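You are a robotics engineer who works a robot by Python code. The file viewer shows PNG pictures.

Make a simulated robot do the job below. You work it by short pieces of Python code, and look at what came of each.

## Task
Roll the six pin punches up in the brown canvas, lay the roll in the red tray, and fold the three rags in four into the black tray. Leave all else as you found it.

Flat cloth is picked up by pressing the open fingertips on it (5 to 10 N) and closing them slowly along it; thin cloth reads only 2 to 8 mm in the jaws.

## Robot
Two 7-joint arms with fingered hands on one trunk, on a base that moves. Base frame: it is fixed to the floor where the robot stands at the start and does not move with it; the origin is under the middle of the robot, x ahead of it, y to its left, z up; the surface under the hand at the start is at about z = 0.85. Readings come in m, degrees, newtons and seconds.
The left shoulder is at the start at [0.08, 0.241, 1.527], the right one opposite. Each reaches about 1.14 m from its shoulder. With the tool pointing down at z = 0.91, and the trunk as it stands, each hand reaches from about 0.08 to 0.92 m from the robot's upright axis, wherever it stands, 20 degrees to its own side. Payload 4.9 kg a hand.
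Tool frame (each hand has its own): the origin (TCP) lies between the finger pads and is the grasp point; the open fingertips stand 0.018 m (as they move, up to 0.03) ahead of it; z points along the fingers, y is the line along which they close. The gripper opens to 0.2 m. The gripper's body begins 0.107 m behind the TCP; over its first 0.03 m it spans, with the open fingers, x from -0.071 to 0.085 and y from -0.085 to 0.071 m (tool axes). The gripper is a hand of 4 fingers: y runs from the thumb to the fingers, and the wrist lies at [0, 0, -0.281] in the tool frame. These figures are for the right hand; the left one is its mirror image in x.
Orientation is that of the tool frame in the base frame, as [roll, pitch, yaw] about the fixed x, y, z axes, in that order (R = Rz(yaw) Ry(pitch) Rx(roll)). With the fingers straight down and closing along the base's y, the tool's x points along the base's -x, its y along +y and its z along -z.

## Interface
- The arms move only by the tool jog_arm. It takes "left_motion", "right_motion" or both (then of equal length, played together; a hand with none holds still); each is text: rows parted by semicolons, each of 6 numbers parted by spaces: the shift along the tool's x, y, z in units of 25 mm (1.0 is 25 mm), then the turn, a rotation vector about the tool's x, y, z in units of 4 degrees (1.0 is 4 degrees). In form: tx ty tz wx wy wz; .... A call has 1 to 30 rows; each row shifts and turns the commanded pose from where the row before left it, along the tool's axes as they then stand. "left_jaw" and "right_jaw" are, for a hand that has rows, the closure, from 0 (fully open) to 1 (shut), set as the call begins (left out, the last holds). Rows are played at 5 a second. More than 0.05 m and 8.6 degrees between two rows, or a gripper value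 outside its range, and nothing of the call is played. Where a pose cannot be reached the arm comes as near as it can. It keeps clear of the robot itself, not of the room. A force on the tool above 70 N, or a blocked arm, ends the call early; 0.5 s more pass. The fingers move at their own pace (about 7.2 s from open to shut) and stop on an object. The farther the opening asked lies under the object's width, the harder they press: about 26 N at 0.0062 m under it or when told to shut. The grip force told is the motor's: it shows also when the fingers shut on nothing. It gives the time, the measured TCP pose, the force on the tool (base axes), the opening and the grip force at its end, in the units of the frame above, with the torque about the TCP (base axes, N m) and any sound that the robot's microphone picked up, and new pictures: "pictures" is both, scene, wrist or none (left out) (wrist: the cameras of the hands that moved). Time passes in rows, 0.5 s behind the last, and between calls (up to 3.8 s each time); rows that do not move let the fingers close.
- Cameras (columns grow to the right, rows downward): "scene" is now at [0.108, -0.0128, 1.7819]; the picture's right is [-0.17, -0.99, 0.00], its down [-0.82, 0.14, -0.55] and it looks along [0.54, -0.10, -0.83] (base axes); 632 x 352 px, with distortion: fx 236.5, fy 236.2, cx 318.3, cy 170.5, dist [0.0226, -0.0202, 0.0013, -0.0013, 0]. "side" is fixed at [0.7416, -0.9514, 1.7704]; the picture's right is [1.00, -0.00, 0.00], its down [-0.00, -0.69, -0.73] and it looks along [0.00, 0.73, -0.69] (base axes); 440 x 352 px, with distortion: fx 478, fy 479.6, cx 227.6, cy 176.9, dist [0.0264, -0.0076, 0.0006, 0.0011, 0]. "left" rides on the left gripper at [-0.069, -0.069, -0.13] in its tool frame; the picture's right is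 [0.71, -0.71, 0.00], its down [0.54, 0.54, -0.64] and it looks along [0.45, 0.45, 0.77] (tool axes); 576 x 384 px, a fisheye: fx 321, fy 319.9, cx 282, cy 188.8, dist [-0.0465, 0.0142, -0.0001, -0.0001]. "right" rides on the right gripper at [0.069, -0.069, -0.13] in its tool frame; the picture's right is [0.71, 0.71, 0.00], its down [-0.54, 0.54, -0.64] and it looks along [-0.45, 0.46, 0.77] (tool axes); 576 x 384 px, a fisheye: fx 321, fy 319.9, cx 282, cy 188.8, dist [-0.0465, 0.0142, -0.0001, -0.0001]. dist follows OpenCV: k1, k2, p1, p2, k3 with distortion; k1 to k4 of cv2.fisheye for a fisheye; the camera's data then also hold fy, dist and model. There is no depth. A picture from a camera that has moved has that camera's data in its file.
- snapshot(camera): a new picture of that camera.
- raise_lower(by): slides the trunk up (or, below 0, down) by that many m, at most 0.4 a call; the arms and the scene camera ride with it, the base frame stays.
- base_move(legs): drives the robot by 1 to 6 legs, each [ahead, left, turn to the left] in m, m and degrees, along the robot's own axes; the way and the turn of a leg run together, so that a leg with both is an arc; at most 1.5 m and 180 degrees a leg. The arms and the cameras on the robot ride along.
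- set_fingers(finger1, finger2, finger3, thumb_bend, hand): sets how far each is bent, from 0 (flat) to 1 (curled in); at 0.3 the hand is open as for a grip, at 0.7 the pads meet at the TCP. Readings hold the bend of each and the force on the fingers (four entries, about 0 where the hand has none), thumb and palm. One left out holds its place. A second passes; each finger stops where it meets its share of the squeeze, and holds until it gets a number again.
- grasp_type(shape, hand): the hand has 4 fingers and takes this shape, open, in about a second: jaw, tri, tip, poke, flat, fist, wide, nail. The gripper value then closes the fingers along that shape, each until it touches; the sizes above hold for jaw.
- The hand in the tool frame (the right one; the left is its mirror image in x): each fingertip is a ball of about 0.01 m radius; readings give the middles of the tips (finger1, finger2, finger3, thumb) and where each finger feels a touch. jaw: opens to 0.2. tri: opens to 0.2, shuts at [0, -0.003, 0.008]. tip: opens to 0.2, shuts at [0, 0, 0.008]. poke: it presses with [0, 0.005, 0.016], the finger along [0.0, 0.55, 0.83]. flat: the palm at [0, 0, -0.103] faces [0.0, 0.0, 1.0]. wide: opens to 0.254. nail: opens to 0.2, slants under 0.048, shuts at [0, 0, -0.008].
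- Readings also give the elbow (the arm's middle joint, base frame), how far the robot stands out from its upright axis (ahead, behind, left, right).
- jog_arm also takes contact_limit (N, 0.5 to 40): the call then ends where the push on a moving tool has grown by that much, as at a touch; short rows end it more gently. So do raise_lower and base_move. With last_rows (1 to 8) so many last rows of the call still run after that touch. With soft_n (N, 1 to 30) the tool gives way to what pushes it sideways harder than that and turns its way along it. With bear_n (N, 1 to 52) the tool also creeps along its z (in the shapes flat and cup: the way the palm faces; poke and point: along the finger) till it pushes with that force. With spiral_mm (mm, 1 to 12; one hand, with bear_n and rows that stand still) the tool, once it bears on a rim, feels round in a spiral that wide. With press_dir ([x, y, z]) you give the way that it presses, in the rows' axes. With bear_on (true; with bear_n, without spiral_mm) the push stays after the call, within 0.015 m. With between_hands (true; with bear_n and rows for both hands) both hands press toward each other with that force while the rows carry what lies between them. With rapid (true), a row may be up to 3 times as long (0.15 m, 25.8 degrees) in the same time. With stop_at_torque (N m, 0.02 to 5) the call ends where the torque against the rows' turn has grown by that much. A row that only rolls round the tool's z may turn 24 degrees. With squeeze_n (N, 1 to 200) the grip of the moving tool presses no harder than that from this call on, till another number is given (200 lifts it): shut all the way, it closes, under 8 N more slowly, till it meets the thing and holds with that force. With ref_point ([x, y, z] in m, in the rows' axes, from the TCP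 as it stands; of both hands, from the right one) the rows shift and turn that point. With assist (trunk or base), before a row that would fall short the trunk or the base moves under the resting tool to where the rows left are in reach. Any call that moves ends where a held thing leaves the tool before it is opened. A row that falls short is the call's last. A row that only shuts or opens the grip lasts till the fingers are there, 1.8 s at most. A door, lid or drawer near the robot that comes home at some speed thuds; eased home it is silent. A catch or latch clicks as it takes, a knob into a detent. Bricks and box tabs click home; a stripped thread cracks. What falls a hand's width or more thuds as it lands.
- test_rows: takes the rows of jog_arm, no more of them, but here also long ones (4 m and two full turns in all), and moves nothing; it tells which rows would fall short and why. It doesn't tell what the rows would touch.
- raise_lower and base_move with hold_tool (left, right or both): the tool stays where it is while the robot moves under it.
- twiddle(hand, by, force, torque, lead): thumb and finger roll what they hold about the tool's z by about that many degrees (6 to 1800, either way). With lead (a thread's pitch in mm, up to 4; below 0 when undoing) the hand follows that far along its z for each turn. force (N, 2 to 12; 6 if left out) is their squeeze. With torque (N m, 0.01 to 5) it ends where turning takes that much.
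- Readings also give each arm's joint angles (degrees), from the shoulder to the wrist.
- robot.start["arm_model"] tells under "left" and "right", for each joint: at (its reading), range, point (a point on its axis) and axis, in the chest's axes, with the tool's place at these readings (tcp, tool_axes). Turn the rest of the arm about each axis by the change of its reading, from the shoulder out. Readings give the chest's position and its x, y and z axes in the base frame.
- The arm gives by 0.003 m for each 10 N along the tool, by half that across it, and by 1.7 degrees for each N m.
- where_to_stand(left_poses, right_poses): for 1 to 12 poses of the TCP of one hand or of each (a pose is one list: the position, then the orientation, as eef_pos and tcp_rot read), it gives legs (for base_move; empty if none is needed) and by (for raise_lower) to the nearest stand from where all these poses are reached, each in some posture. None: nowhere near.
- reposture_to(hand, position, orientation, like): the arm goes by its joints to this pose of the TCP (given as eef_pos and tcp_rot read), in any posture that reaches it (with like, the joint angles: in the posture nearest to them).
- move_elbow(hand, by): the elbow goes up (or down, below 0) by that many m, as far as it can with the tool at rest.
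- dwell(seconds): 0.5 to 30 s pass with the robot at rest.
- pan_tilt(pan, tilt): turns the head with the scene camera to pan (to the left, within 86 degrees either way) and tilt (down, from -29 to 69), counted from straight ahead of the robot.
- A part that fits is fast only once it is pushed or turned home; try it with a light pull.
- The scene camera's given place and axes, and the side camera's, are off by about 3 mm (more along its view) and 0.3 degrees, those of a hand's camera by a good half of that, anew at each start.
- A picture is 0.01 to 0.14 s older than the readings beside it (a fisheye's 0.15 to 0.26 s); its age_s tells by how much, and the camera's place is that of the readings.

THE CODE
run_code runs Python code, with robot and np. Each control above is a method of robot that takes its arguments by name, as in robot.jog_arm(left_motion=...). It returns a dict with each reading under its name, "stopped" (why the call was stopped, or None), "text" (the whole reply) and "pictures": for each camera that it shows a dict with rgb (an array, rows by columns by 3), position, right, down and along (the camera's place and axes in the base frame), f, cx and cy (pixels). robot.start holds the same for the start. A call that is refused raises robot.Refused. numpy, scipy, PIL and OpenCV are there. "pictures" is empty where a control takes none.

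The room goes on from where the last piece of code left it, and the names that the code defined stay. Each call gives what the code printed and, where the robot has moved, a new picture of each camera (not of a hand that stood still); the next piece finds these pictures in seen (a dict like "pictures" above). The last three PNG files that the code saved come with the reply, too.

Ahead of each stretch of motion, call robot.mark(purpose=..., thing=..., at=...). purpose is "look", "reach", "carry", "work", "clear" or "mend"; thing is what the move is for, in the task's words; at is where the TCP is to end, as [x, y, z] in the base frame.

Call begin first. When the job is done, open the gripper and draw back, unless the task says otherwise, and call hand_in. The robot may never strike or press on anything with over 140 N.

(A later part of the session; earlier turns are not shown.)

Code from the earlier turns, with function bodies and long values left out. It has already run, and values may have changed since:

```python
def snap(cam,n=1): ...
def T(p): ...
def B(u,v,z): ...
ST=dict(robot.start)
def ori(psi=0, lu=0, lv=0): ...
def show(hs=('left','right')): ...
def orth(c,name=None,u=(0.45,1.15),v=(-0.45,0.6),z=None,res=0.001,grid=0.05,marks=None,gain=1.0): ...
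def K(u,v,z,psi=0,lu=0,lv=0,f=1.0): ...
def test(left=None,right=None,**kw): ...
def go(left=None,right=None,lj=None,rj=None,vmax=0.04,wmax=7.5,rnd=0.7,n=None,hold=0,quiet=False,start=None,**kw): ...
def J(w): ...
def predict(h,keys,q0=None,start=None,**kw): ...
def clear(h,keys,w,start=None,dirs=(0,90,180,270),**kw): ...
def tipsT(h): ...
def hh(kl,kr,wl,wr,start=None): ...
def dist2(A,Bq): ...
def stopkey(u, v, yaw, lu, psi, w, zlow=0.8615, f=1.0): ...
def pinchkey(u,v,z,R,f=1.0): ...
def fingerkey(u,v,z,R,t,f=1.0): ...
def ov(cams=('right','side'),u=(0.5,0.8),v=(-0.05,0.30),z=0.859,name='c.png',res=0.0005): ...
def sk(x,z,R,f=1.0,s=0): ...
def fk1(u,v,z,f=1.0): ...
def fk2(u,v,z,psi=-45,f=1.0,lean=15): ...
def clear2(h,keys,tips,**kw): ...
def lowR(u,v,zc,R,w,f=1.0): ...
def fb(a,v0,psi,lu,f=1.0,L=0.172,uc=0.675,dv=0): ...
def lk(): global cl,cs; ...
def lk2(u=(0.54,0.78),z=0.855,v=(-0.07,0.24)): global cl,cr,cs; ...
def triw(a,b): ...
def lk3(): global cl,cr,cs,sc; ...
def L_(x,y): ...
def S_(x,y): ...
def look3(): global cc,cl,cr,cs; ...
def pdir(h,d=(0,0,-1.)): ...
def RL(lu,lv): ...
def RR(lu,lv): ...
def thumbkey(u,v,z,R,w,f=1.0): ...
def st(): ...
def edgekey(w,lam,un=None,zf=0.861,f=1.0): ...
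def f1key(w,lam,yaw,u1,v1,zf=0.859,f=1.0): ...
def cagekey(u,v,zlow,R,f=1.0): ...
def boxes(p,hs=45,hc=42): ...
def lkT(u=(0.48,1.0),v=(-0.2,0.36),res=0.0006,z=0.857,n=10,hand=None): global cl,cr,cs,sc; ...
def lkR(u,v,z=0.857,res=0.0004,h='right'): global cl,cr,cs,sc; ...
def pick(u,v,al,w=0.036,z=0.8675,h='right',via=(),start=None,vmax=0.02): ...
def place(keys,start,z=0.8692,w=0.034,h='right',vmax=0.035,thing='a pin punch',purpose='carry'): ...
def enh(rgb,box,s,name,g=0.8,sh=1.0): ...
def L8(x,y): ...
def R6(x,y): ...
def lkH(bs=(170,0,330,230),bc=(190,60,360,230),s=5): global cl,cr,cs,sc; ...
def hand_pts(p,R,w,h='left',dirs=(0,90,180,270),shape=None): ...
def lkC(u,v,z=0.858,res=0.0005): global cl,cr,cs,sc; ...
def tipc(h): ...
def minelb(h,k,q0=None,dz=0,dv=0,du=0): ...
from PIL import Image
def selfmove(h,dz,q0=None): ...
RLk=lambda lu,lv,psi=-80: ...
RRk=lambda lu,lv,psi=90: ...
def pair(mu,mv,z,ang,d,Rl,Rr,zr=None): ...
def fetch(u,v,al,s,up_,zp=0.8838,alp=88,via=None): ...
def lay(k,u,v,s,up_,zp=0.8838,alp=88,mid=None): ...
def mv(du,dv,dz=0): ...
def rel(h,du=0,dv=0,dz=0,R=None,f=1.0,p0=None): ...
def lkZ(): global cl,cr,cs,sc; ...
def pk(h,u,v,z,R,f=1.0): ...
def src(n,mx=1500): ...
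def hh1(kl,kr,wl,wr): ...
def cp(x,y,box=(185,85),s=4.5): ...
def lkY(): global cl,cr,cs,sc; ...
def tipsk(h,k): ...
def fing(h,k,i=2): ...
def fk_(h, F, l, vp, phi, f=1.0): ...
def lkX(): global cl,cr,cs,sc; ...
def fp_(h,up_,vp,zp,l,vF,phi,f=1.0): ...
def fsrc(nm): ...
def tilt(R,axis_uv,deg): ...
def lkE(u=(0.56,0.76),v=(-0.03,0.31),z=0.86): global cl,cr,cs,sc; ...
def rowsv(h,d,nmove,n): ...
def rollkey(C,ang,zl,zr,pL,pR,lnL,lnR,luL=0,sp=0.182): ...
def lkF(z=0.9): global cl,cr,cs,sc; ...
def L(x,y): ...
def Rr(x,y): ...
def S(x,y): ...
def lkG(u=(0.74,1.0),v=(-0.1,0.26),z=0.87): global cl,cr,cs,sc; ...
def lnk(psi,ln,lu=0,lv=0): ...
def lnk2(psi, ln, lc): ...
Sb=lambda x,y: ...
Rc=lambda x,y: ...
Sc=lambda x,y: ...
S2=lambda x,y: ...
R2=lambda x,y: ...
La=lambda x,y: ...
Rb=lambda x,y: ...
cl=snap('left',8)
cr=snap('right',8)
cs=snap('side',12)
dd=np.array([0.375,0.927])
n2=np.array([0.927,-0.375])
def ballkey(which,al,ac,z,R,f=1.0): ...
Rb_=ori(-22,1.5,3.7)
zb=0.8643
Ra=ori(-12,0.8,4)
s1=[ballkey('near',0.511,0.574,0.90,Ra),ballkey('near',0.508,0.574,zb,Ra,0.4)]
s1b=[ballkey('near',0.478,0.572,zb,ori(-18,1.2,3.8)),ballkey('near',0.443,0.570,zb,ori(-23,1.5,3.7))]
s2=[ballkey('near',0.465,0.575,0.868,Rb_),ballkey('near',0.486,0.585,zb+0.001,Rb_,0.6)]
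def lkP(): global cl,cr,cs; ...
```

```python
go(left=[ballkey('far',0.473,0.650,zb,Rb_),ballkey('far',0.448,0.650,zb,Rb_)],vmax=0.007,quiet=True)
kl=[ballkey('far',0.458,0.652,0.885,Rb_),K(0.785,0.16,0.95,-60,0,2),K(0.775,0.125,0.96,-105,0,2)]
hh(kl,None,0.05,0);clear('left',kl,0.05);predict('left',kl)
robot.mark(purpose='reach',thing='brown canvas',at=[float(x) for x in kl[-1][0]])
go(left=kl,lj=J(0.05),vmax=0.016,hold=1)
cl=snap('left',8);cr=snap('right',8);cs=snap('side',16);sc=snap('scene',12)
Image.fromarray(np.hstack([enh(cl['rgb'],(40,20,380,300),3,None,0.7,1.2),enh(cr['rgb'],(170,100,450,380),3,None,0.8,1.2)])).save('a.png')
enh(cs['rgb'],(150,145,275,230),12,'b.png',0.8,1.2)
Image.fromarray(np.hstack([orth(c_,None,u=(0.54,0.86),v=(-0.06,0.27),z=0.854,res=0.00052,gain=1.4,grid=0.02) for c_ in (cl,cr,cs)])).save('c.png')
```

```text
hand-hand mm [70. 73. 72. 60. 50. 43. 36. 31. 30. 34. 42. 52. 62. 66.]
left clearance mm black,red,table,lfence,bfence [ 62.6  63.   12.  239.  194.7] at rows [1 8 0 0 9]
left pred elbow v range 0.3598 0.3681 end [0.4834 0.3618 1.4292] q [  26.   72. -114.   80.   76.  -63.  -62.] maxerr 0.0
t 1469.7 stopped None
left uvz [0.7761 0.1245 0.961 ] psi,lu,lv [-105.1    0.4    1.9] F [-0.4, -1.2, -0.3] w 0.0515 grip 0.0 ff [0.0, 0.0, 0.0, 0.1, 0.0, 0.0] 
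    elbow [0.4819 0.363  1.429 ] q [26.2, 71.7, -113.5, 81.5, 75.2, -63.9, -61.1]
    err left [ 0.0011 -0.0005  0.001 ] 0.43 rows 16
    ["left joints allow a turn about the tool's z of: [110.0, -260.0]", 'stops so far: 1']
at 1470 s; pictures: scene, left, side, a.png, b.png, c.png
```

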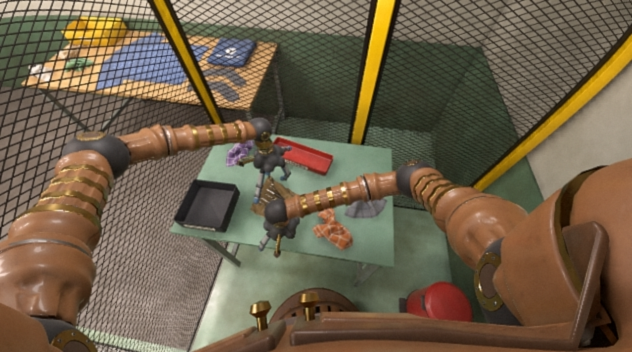

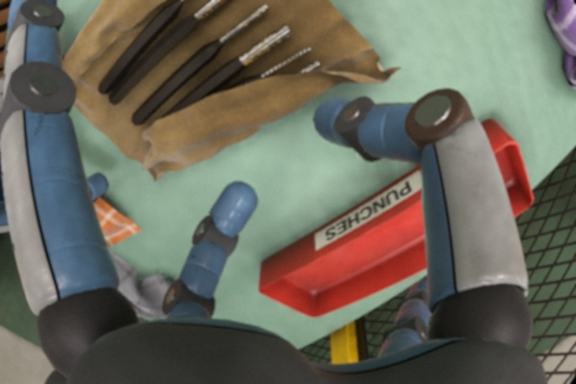

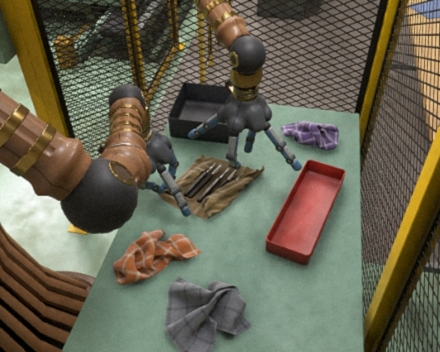

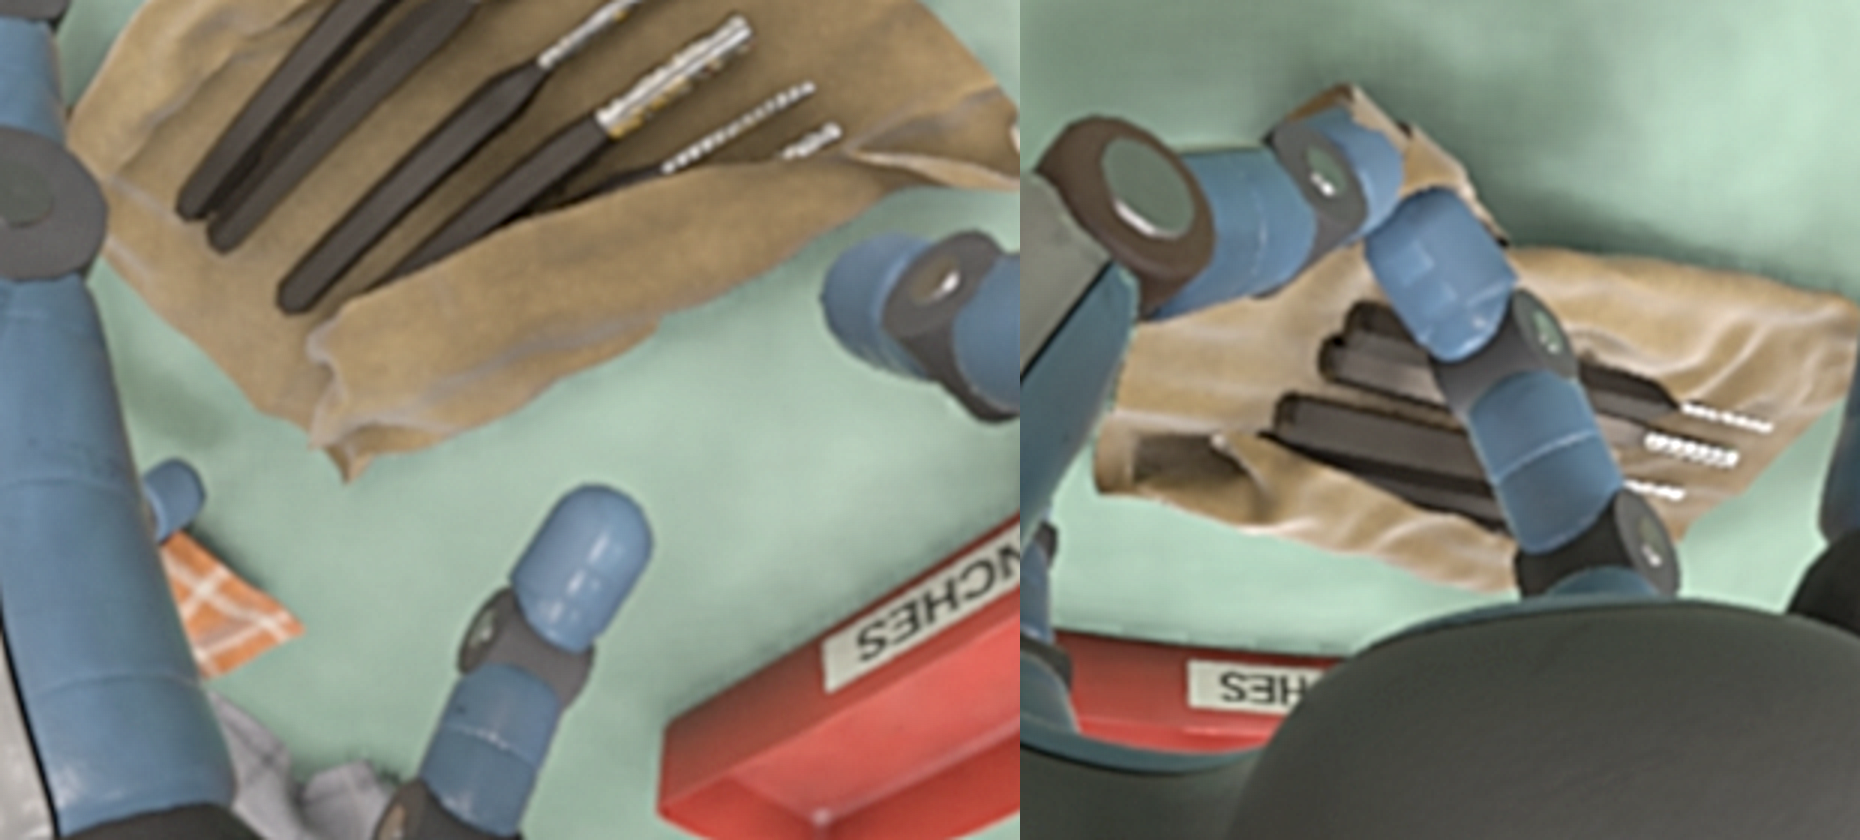

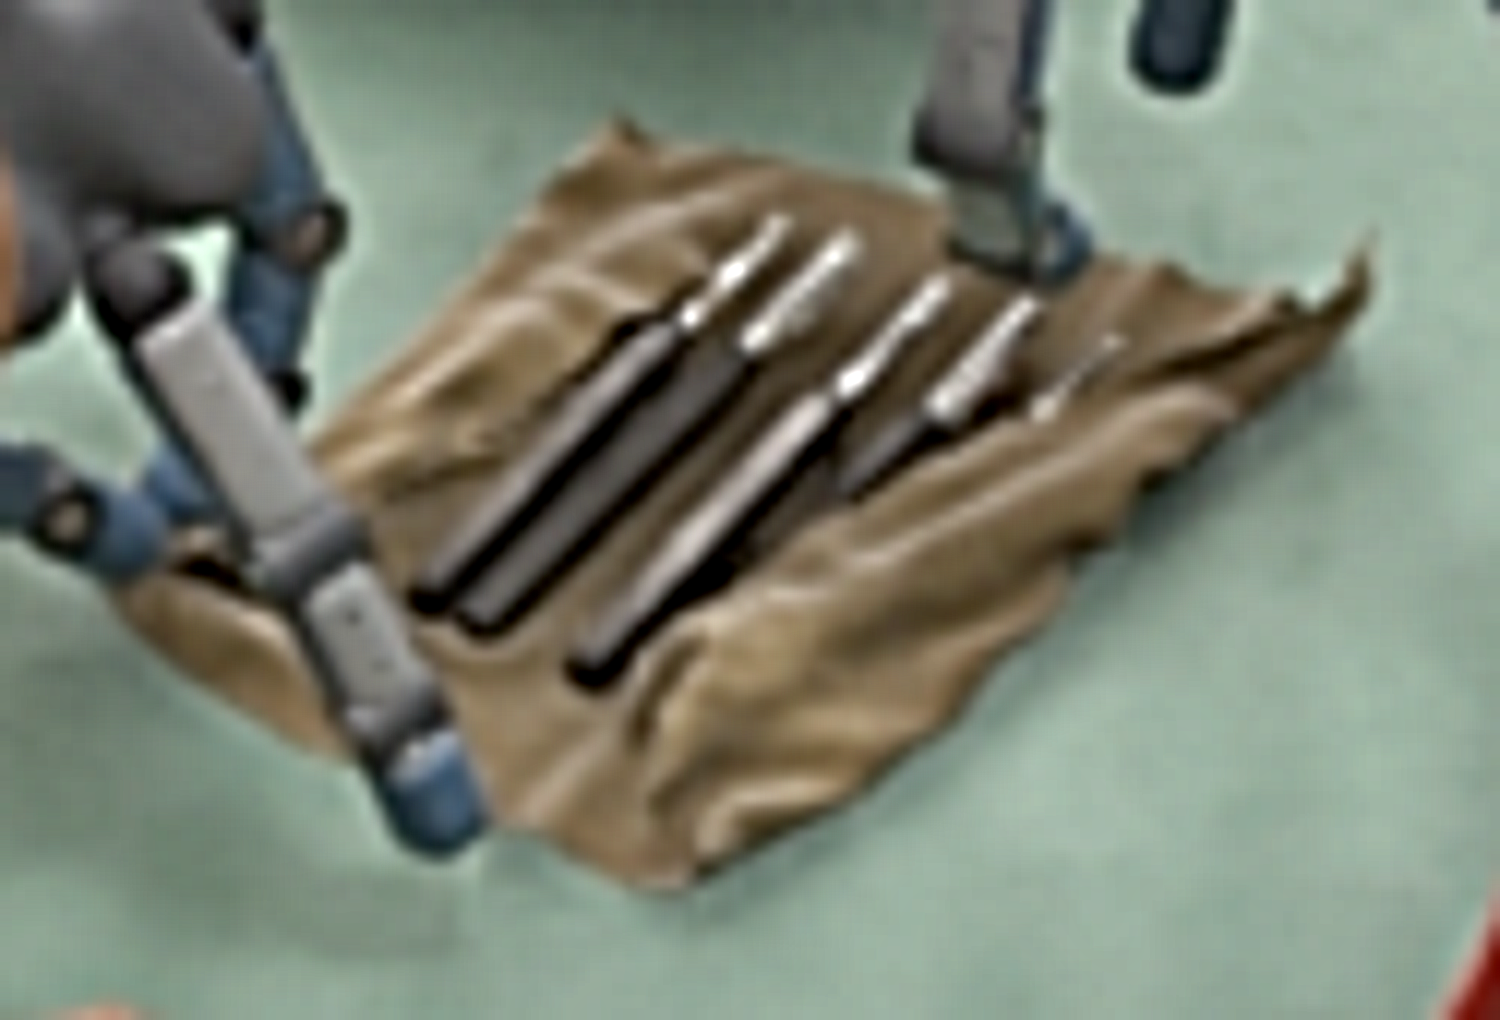

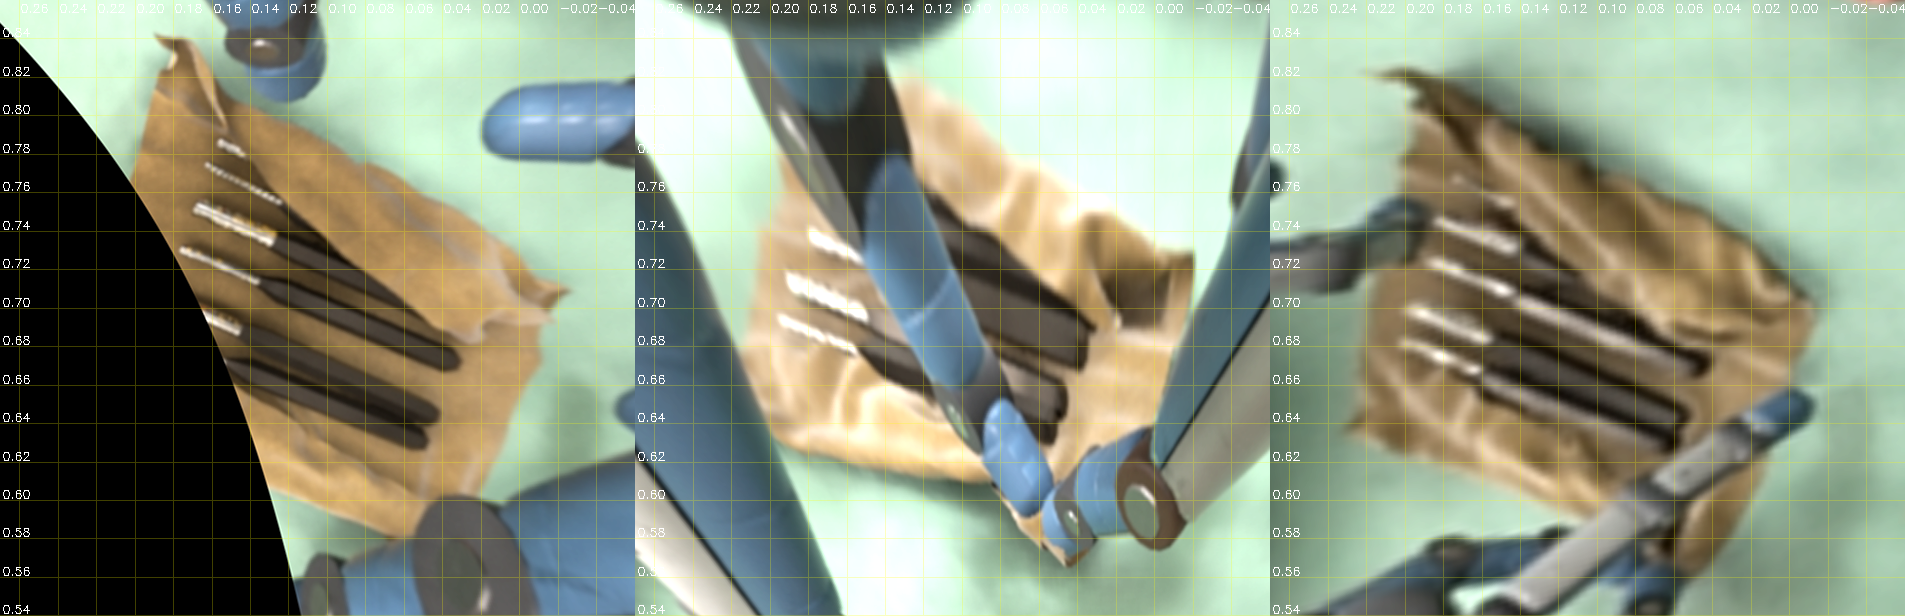

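```python
def AC(al,ac): p=al*dd+ac*n2; return p[0],p[1]
kl=[pinchkey(*AC(0.352,0.660),0.90,ori(-120)),pinchkey(*AC(0.352,0.658),0.8752,ori(-120),0.3)]
k2=[pinchkey(*AC(0.340,0.615),0.8752,ori(-113)),pinchkey(*AC(0.335,0.575),0.8752,ori(-108))]
for ln,ps in((35,45),(45,45),(45,60)):
    t_=np.radians(ps+180);Rr_=ori(ps,ln*np.cos(t_)-4,ln*np.sin(t_)+4)
    kr=[pk('right',0.572,0.048,0.888,Rr_)]*2
    hh(kl,kr,0.05,0);hh(k2,None,0.05,0,start={'left':kl[-1][:2],'right':kr[-1][:2]});predict('right',kr[:1]);print(np.round([T(kr[-1][0]+kr[-1][1].apply(x)) for x in ST['right_fingertips']],3));clear('right',kr[:1],0.013)
    print(test(right=kr[:1]))
clear('left',kl+k2,0.05);predict('left',kl+k2)
```

```text
hand-hand mm [64. 60. 60. 67. 68. 67.]
hand-hand mm [61. 48. 32. 20.]
right pred elbow v range -0.4135 -0.3675 end [ 0.594  -0.4135  1.2468] q [  34.   44. -132.  108.   -5.  -74.   82.] maxerr 0.0
[[ 0.489  0.128  0.873]
 [ 0.577  0.053  0.894]
 [ 0.647 -0.04   0.893]
 [ 0.567  0.043  0.882]]
right clearance mm black,red,table,lfence,bfence [151.5 178.2  10.  411.9 441.2] at rows [5 0 2 5 0]
6 rows: every row is in reach
right fingertips at the last pose, as now bent (base frame): [[0.504, 0.039, 0.871], [0.577, -0.05, 0.893], [0.629, -0.155, 0.894], [0.566, -0.059, 0.882]]
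{'stopped': None, 'text': 'every row is in reach\nright fingertips at the last pose, as now bent (base frame): [[0.504, 0.039, 0.871], [0.577, -0.05, 0.893], [0.629, -0.155, 0.894], [0.566, -0.059, 0.882]]', 'every row is in reach': '', 'right fingertips at the last pose, as now bent (base frame)': [[0.504, 0.039, 0.871], [0.577, -0.05, 0.893], [0.629, -0.155, 0.894], [0.566, -0.059, 0.882]], 'pictures': {}}
hand-hand mm [66. 62. 63. 69. 68. 68. 67.]
hand-hand mm [61. 51. 31. 19.]
right pred elbow v range -0.4256 -0.3683 end [ 0.58   -0.4256  1.2374] q [  37.   43. -139.  106.  -19.  -73.   89.] maxerr 0.0
[[ 0.49   0.129  0.872]
 [ 0.576  0.052  0.895]
 [ 0.647 -0.04   0.892]
 [ 0.568  0.044  0.881]]
right clearance mm black,red,table,lfence,bfence [151.9 178.    7.4 412.3 441. ] at rows [6 0 6 6 0]
7 rows: every row is in reach
right fingertips at the last pose, as now bent (base frame): [[0.505, 0.04, 0.871], [0.576, -0.051, 0.894], [0.63, -0.155, 0.892], [0.567, -0.058, 0.881]]
{'stopped': None, 'text': 'every row is in reach\nright fingertips at the last pose, as now bent (base frame): [[0.505, 0.04, 0.871], [0.576, -0.051, 0.894], [0.63, -0.155, 0.892], [0.567, -0.058, 0.881]]', 'every row is in reach': '', 'right fingertips at the last pose, as now bent (base frame)': [[0.505, 0.04, 0.871], [0.576, -0.051, 0.894], [0.63, -0.155, 0.892], [0.567, -0.058, 0.881]], 'pictures': {}}
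hand-hand mm [65. 62. 63. 54. 46. 41. 39.]
hand-hand mm [32. 26. 33. 36.]
right pred elbow v range -0.4639 -0.3696 end [ 0.5955 -0.4639  1.2601] q [  43.   48. -141.  108.  -17.  -58.   78.] maxerr 0.0
[[ 0.472  0.105  0.872]
 [ 0.575  0.053  0.894]
 [ 0.668 -0.018  0.892]
 [ 0.569  0.043  0.882]]
right clearance mm black,red,table,lfence,bfence [158.5 173.4   7.8 418.4 434.7] at rows [0 6 5 0 6]
7 rows: every row is in reach
right fingertips at the last pose, as now bent (base frame): [[0.483, 0.019, 0.871], [0.575, -0.049, 0.894], [0.654, -0.137, 0.892], [0.568, -0.059, 0.881]]
{'stopped': None, 'text': 'every row is in reach\nright fingertips at the last pose, as now bent (base frame): [[0.483, 0.019, 0.871], [0.575, -0.049, 0.894], [0.654, -0.137, 0.892], [0.568, -0.059, 0.881]]', 'every row is in reach': '', 'right fingertips at the last pose, as now bent (base frame)': [[0.483, 0.019, 0.871], [0.575, -0.049, 0.894], [0.654, -0.137, 0.892], [0.568, -0.059, 0.881]], 'pictures': {}}
left clearance mm black,red,table,lfence,bfence [113.5  14.1  13.7 336.4 210.1] at rows [7 3 7 0 0]
left pred elbow v range 0.3272 0.3753 end [0.4444 0.3753 1.3822] q [  31.   66. -123.   92.   61.  -61.  -49.] maxerr 0.0
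at 1470 s; pictures: scene, side
```

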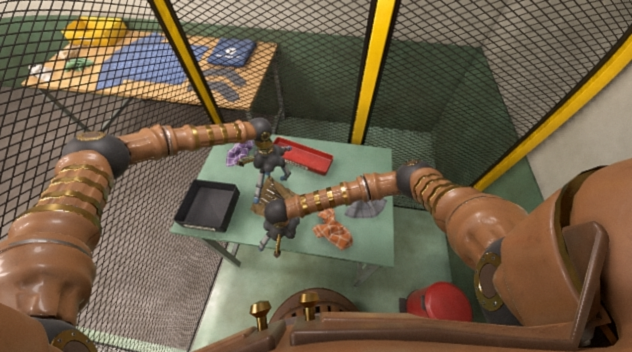

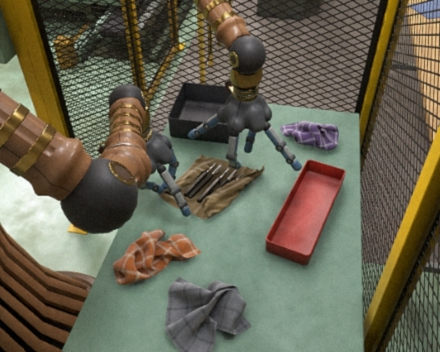

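```python
import time
show()
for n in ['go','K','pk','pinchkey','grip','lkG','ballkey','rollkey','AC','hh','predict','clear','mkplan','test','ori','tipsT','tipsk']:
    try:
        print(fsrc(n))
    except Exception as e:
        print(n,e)
print(kl,k2,kr)
```

```text
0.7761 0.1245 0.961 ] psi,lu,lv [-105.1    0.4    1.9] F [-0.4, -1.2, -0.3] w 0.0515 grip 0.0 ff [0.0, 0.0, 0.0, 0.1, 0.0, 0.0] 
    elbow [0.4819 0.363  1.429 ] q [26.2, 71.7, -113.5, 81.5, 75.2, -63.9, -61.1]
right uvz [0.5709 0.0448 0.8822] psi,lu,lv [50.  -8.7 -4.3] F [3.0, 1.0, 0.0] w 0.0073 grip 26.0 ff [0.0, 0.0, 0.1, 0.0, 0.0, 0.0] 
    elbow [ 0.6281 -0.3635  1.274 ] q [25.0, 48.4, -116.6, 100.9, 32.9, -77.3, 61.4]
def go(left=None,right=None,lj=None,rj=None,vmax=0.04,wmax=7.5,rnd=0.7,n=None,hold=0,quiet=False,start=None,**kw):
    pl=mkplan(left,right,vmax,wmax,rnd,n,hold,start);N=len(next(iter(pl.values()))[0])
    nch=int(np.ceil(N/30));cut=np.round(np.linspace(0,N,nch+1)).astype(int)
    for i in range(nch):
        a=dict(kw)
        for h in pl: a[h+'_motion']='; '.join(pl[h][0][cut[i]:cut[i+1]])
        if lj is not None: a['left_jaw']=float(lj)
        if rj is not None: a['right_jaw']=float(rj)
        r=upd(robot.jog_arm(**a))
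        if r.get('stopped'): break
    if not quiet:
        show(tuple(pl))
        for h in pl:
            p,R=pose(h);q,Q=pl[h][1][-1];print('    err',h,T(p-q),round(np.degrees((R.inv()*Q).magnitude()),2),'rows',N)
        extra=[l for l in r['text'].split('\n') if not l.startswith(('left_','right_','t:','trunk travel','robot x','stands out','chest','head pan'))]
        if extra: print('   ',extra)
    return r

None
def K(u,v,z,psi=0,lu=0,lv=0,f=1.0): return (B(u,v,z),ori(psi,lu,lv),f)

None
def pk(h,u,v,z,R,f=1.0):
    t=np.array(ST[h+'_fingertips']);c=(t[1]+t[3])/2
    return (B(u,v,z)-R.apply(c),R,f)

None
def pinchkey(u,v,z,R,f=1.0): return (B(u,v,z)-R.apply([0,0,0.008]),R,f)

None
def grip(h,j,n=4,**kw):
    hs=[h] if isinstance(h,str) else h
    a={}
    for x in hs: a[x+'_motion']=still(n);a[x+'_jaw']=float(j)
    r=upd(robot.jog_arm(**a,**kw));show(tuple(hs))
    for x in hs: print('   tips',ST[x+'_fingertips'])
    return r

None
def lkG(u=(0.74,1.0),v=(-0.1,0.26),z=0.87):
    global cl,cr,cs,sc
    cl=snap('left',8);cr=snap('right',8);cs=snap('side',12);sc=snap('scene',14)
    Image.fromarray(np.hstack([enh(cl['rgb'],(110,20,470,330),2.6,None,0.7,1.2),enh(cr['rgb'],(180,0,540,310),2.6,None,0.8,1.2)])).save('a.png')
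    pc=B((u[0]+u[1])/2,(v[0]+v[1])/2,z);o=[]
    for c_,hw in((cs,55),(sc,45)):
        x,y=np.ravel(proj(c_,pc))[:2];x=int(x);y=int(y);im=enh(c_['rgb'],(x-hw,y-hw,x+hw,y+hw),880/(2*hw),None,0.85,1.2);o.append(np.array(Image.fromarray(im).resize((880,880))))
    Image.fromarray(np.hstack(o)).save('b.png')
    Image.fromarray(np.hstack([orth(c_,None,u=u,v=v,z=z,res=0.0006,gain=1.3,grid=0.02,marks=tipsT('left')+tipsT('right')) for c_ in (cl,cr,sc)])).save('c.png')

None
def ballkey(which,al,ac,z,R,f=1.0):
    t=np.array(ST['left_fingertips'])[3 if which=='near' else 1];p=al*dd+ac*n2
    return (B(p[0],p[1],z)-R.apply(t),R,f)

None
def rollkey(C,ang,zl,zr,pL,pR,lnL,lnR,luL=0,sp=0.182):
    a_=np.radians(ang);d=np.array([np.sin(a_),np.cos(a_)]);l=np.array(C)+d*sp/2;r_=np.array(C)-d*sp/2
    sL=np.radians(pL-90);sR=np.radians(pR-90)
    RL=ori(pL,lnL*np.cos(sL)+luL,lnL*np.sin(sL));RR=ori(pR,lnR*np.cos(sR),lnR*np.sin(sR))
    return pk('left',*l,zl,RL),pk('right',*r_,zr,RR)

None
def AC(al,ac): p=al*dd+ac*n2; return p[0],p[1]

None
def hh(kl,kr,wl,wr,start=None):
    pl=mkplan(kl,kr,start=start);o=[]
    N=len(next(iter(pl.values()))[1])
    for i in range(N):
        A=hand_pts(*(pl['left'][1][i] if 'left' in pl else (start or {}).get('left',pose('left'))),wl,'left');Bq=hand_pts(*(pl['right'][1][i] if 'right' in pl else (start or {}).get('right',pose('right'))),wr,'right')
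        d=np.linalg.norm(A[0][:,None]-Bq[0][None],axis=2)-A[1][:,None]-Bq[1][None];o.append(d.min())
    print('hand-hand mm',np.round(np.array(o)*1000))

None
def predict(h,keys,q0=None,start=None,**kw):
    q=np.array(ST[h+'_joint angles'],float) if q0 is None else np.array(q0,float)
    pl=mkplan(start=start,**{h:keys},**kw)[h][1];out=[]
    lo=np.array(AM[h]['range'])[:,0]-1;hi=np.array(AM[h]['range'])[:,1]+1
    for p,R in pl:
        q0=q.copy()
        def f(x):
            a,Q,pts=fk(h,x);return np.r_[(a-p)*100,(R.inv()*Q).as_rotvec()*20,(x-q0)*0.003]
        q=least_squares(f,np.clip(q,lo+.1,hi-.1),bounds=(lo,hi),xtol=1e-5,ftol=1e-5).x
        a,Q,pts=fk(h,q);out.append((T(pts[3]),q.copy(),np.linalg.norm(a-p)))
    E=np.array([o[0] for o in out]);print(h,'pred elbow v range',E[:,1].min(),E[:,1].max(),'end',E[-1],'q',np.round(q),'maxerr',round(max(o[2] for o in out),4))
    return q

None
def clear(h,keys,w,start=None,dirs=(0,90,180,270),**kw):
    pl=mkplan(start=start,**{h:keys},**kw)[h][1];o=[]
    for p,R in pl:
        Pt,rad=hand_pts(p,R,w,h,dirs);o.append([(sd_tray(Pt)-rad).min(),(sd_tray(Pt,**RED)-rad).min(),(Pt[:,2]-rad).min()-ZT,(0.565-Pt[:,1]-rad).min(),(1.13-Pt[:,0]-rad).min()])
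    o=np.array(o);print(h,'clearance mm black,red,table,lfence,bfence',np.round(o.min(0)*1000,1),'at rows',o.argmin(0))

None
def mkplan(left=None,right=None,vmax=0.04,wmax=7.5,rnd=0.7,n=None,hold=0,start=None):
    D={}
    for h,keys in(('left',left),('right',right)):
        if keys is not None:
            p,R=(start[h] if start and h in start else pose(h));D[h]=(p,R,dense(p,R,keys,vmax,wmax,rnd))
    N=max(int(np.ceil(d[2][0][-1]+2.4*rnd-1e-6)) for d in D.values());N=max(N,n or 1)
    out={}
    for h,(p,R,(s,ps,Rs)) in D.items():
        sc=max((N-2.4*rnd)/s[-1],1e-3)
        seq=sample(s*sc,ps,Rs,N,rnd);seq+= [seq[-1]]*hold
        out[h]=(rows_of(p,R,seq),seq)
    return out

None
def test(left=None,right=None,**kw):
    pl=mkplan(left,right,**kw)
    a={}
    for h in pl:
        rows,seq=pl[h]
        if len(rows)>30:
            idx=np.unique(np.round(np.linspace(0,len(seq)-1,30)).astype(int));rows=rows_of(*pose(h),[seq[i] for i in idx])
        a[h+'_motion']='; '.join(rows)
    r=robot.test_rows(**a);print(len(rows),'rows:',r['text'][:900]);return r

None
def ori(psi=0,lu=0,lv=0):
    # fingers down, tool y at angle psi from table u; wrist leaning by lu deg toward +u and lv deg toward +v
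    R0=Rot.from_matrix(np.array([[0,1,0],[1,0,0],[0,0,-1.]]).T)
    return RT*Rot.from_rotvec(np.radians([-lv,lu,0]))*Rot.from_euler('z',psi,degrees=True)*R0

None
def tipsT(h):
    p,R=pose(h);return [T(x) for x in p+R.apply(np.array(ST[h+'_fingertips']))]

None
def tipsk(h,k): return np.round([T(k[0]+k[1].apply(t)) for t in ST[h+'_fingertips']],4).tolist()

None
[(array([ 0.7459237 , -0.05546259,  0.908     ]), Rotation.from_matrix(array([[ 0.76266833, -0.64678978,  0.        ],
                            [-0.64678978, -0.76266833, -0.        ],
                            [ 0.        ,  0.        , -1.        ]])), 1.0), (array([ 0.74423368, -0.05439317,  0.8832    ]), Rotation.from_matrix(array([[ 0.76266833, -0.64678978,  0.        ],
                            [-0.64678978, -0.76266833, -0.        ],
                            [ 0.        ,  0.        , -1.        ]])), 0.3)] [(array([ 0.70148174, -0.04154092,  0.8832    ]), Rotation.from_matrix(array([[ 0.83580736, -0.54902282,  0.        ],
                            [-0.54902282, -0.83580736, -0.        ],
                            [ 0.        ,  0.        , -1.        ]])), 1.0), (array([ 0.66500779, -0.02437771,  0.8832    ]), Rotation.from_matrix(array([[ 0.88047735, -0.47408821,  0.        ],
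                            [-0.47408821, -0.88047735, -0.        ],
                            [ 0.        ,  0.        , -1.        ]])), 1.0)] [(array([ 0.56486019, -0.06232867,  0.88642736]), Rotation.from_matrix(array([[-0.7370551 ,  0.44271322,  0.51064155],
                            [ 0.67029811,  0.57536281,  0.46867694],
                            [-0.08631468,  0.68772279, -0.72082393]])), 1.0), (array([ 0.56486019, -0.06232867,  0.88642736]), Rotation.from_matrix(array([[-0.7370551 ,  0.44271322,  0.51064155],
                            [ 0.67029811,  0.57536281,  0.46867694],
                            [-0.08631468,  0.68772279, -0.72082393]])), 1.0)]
at 1470 s; pictures: none, as the robot has not moved
```

```python
lkG(u=(0.52,0.86),v=(-0.08,0.28),z=0.86)
```

```text
at 1470 s; pictures: a.png, b.png, c.png
```

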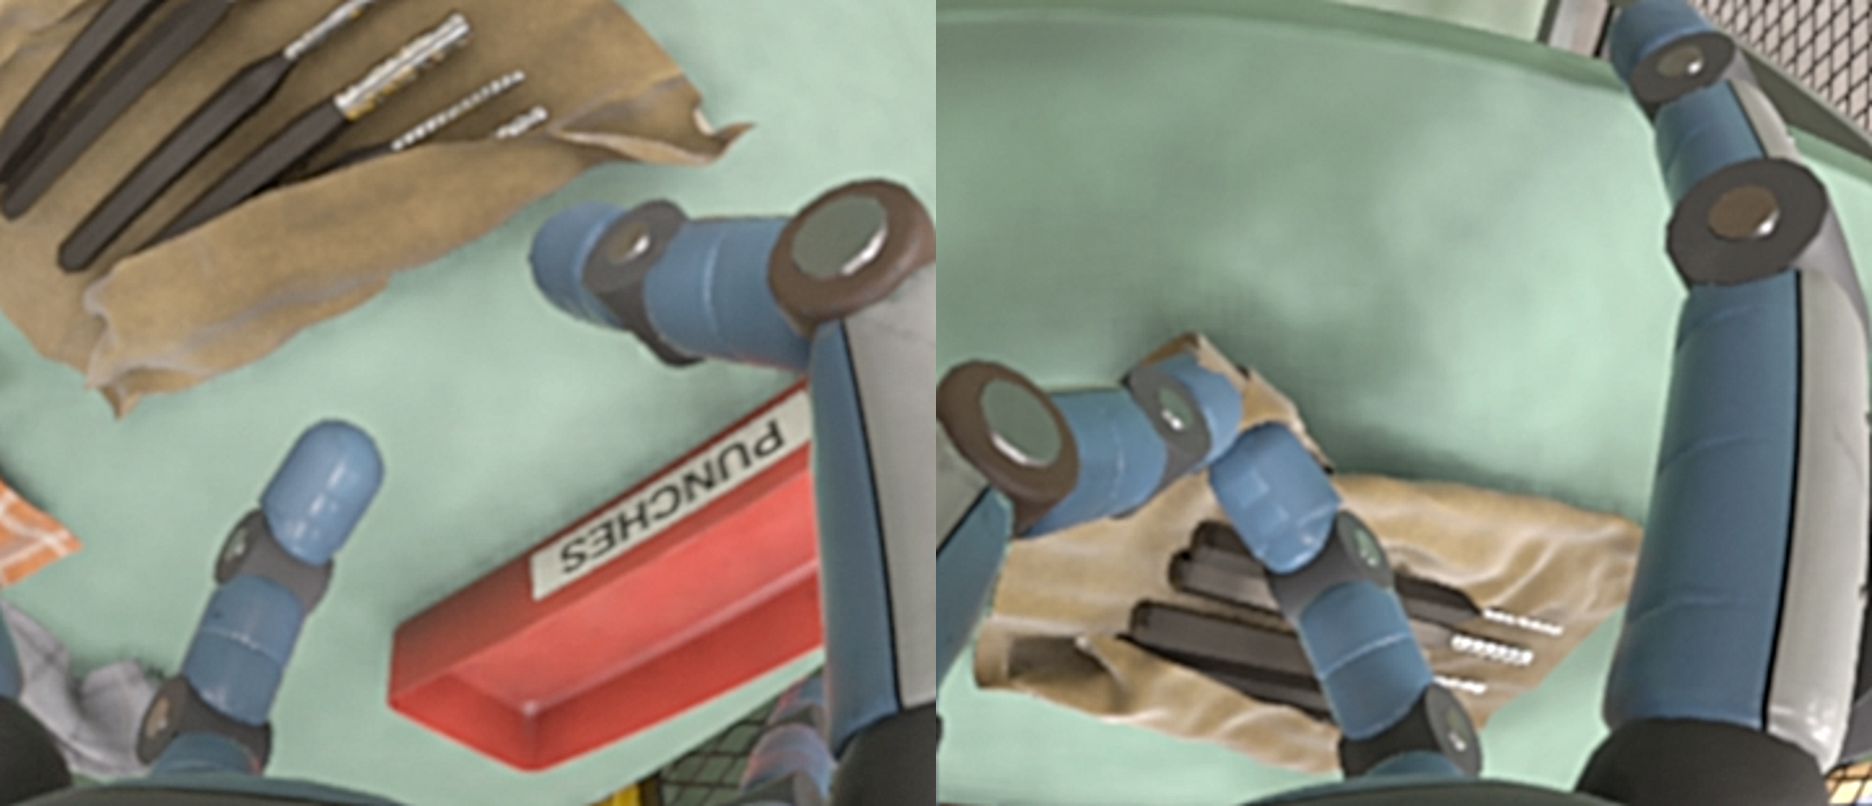

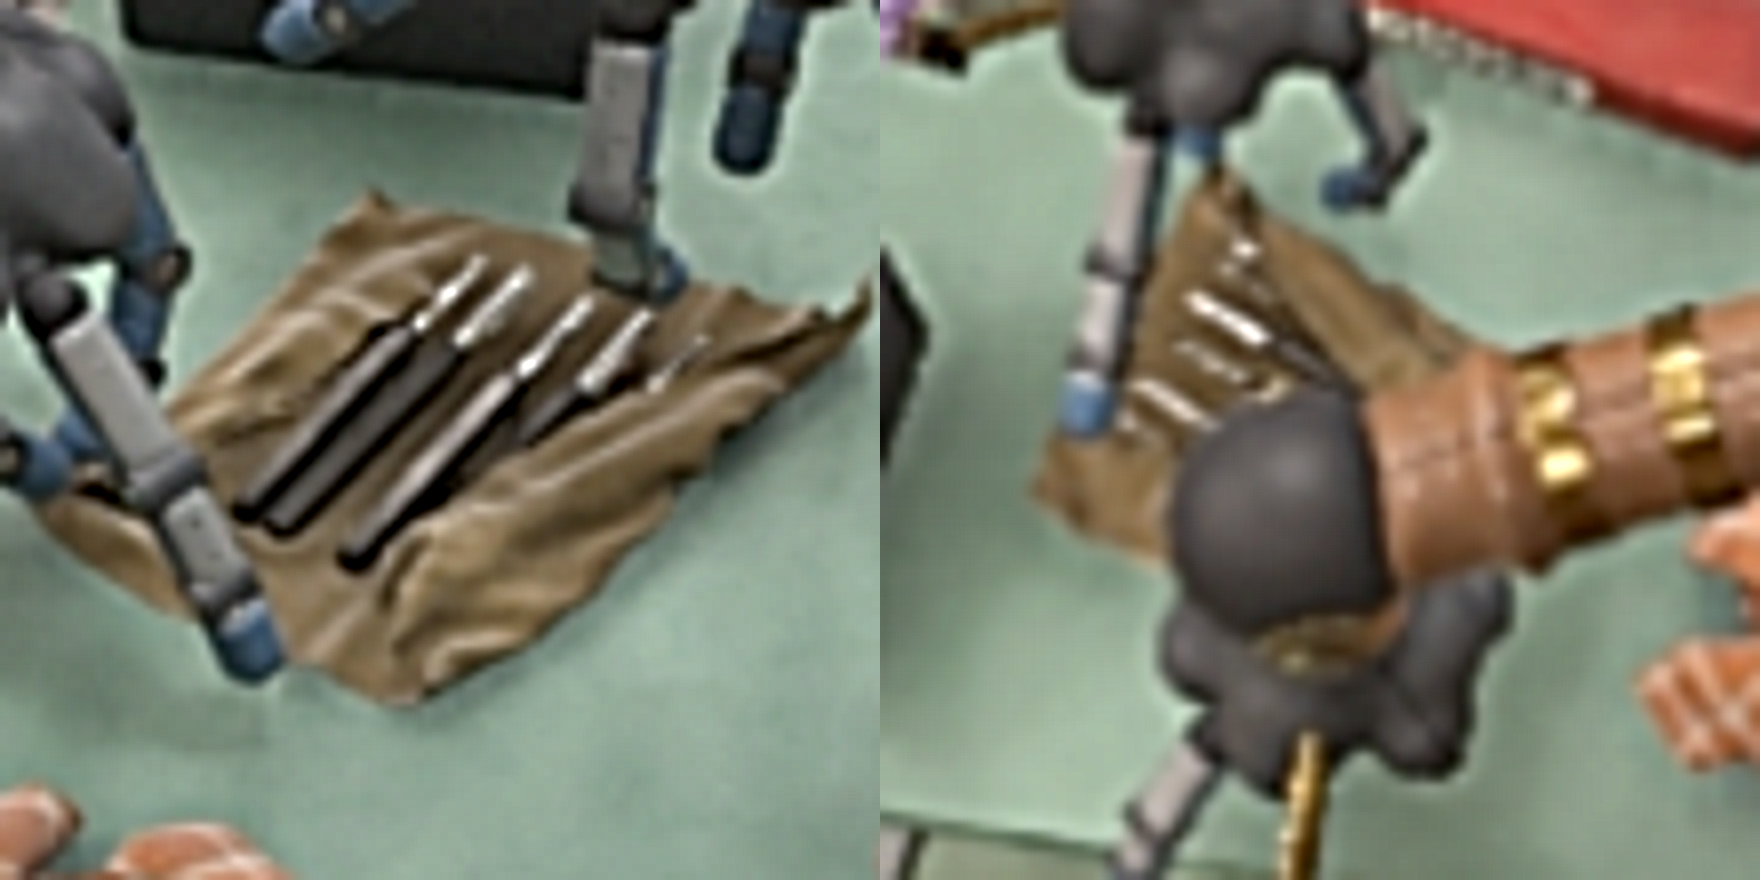

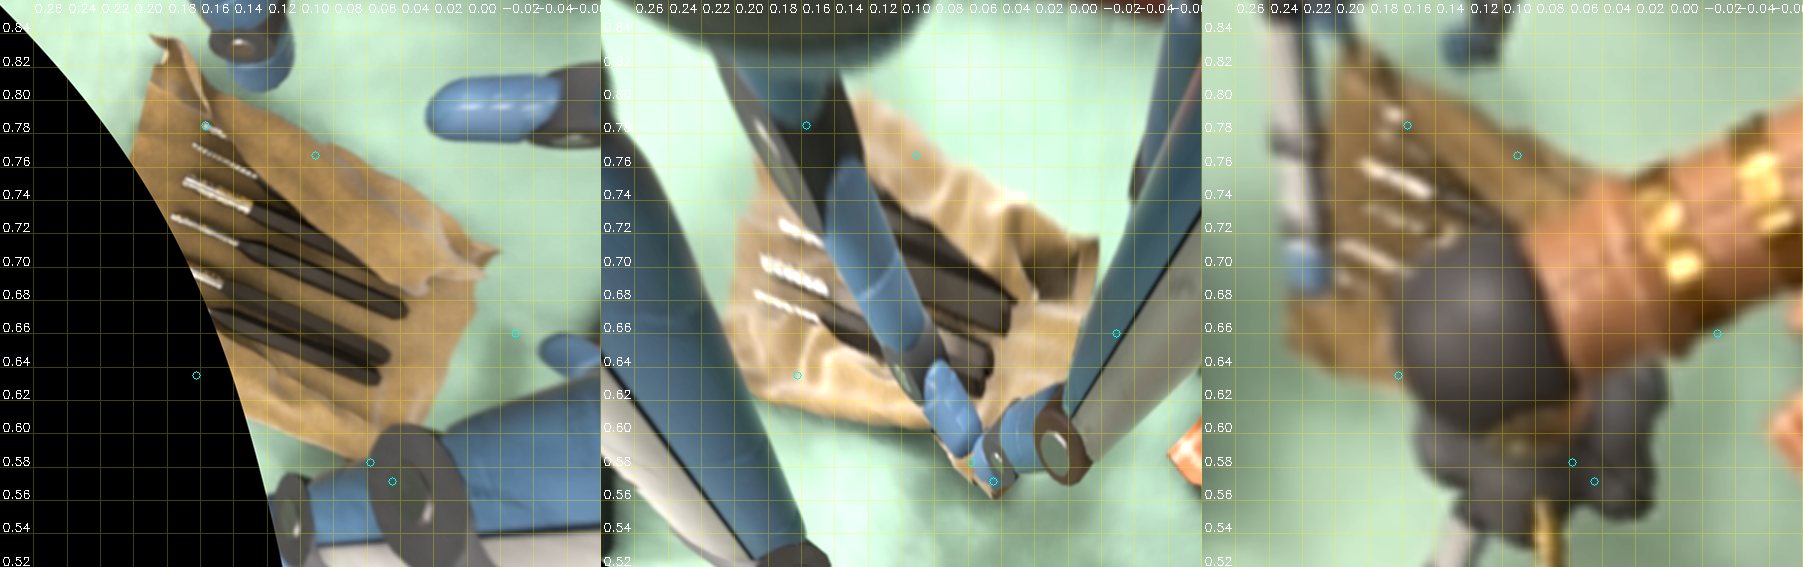

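```python
robot.mark(purpose='work',thing='brown canvas: draw the far flap over the pin punches',at=list(map(float,k2[-1][0])))
go(left=kl,right=kr,vmax=0.012)
go(left=k2,vmax=0.007,hold=1)
lkG(u=(0.52,0.86),v=(-0.08,0.28),z=0.86)
```

```text
t 1474.1 stopped None
left uvz [0.7414 0.0791 0.8836] psi,lu,lv [-1.197e+02 -0.000e+00  1.000e-01] F [-0.8, -2.0, 1.8] w 0.0498 grip 0.0 ff [0.1, 1.9, 0.0, 0.0, 0.1, 0.0] 
    elbow [0.4898 0.3248 1.393 ] q [21.2, 67.0, -119.3, 78.9, 69.5, -58.7, -68.2]
right uvz [0.5674 0.041  0.886 ] psi,lu,lv [ 59.9 -26.7 -34.9] F [1.9, -0.4, -2.1] w 0.0073 grip 25.5 ff [0.1, 0.0, 0.1, 0.0, 0.0, 0.0] 
    elbow [ 0.5934 -0.4634  1.258 ] q [42.4, 47.1, -140.8, 108.3, -17.9, -58.3, 77.5]
    err left [-0.0006 -0.0004  0.0004] 0.33 rows 16
    err right [ 0.0005  0.0013 -0.0004] 0.19 rows 16
    ["left joints allow a turn about the tool's z of: [100.0, -270.0]", "right joints allow a turn about the tool's z of: [130.0, -280.0]", 'stops so far: 1']
t 1477.6 stopped None
left uvz [0.6594 0.0954 0.883 ] psi,lu,lv [-1.086e+02 -1.000e-01  0.000e+00] F [-0.4, -2.1, 1.9] w 0.0508 grip 0.0 ff [0.1, 0.0, 0.0, 0.1, 1.6, 0.1] 
    elbow [0.4448 0.3766 1.386 ] q [30.8, 66.5, -124.0, 93.0, 60.5, -60.4, -49.2]
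    err left [ 0.0007  0.0005 -0.0002] 0.61 rows 15
    ["left joints allow a turn about the tool's z of: [130.0, -270.0]", 'stops so far: 1']
at 1478 s; pictures: scene, right, left, side, a.png, b.png, c.png
```

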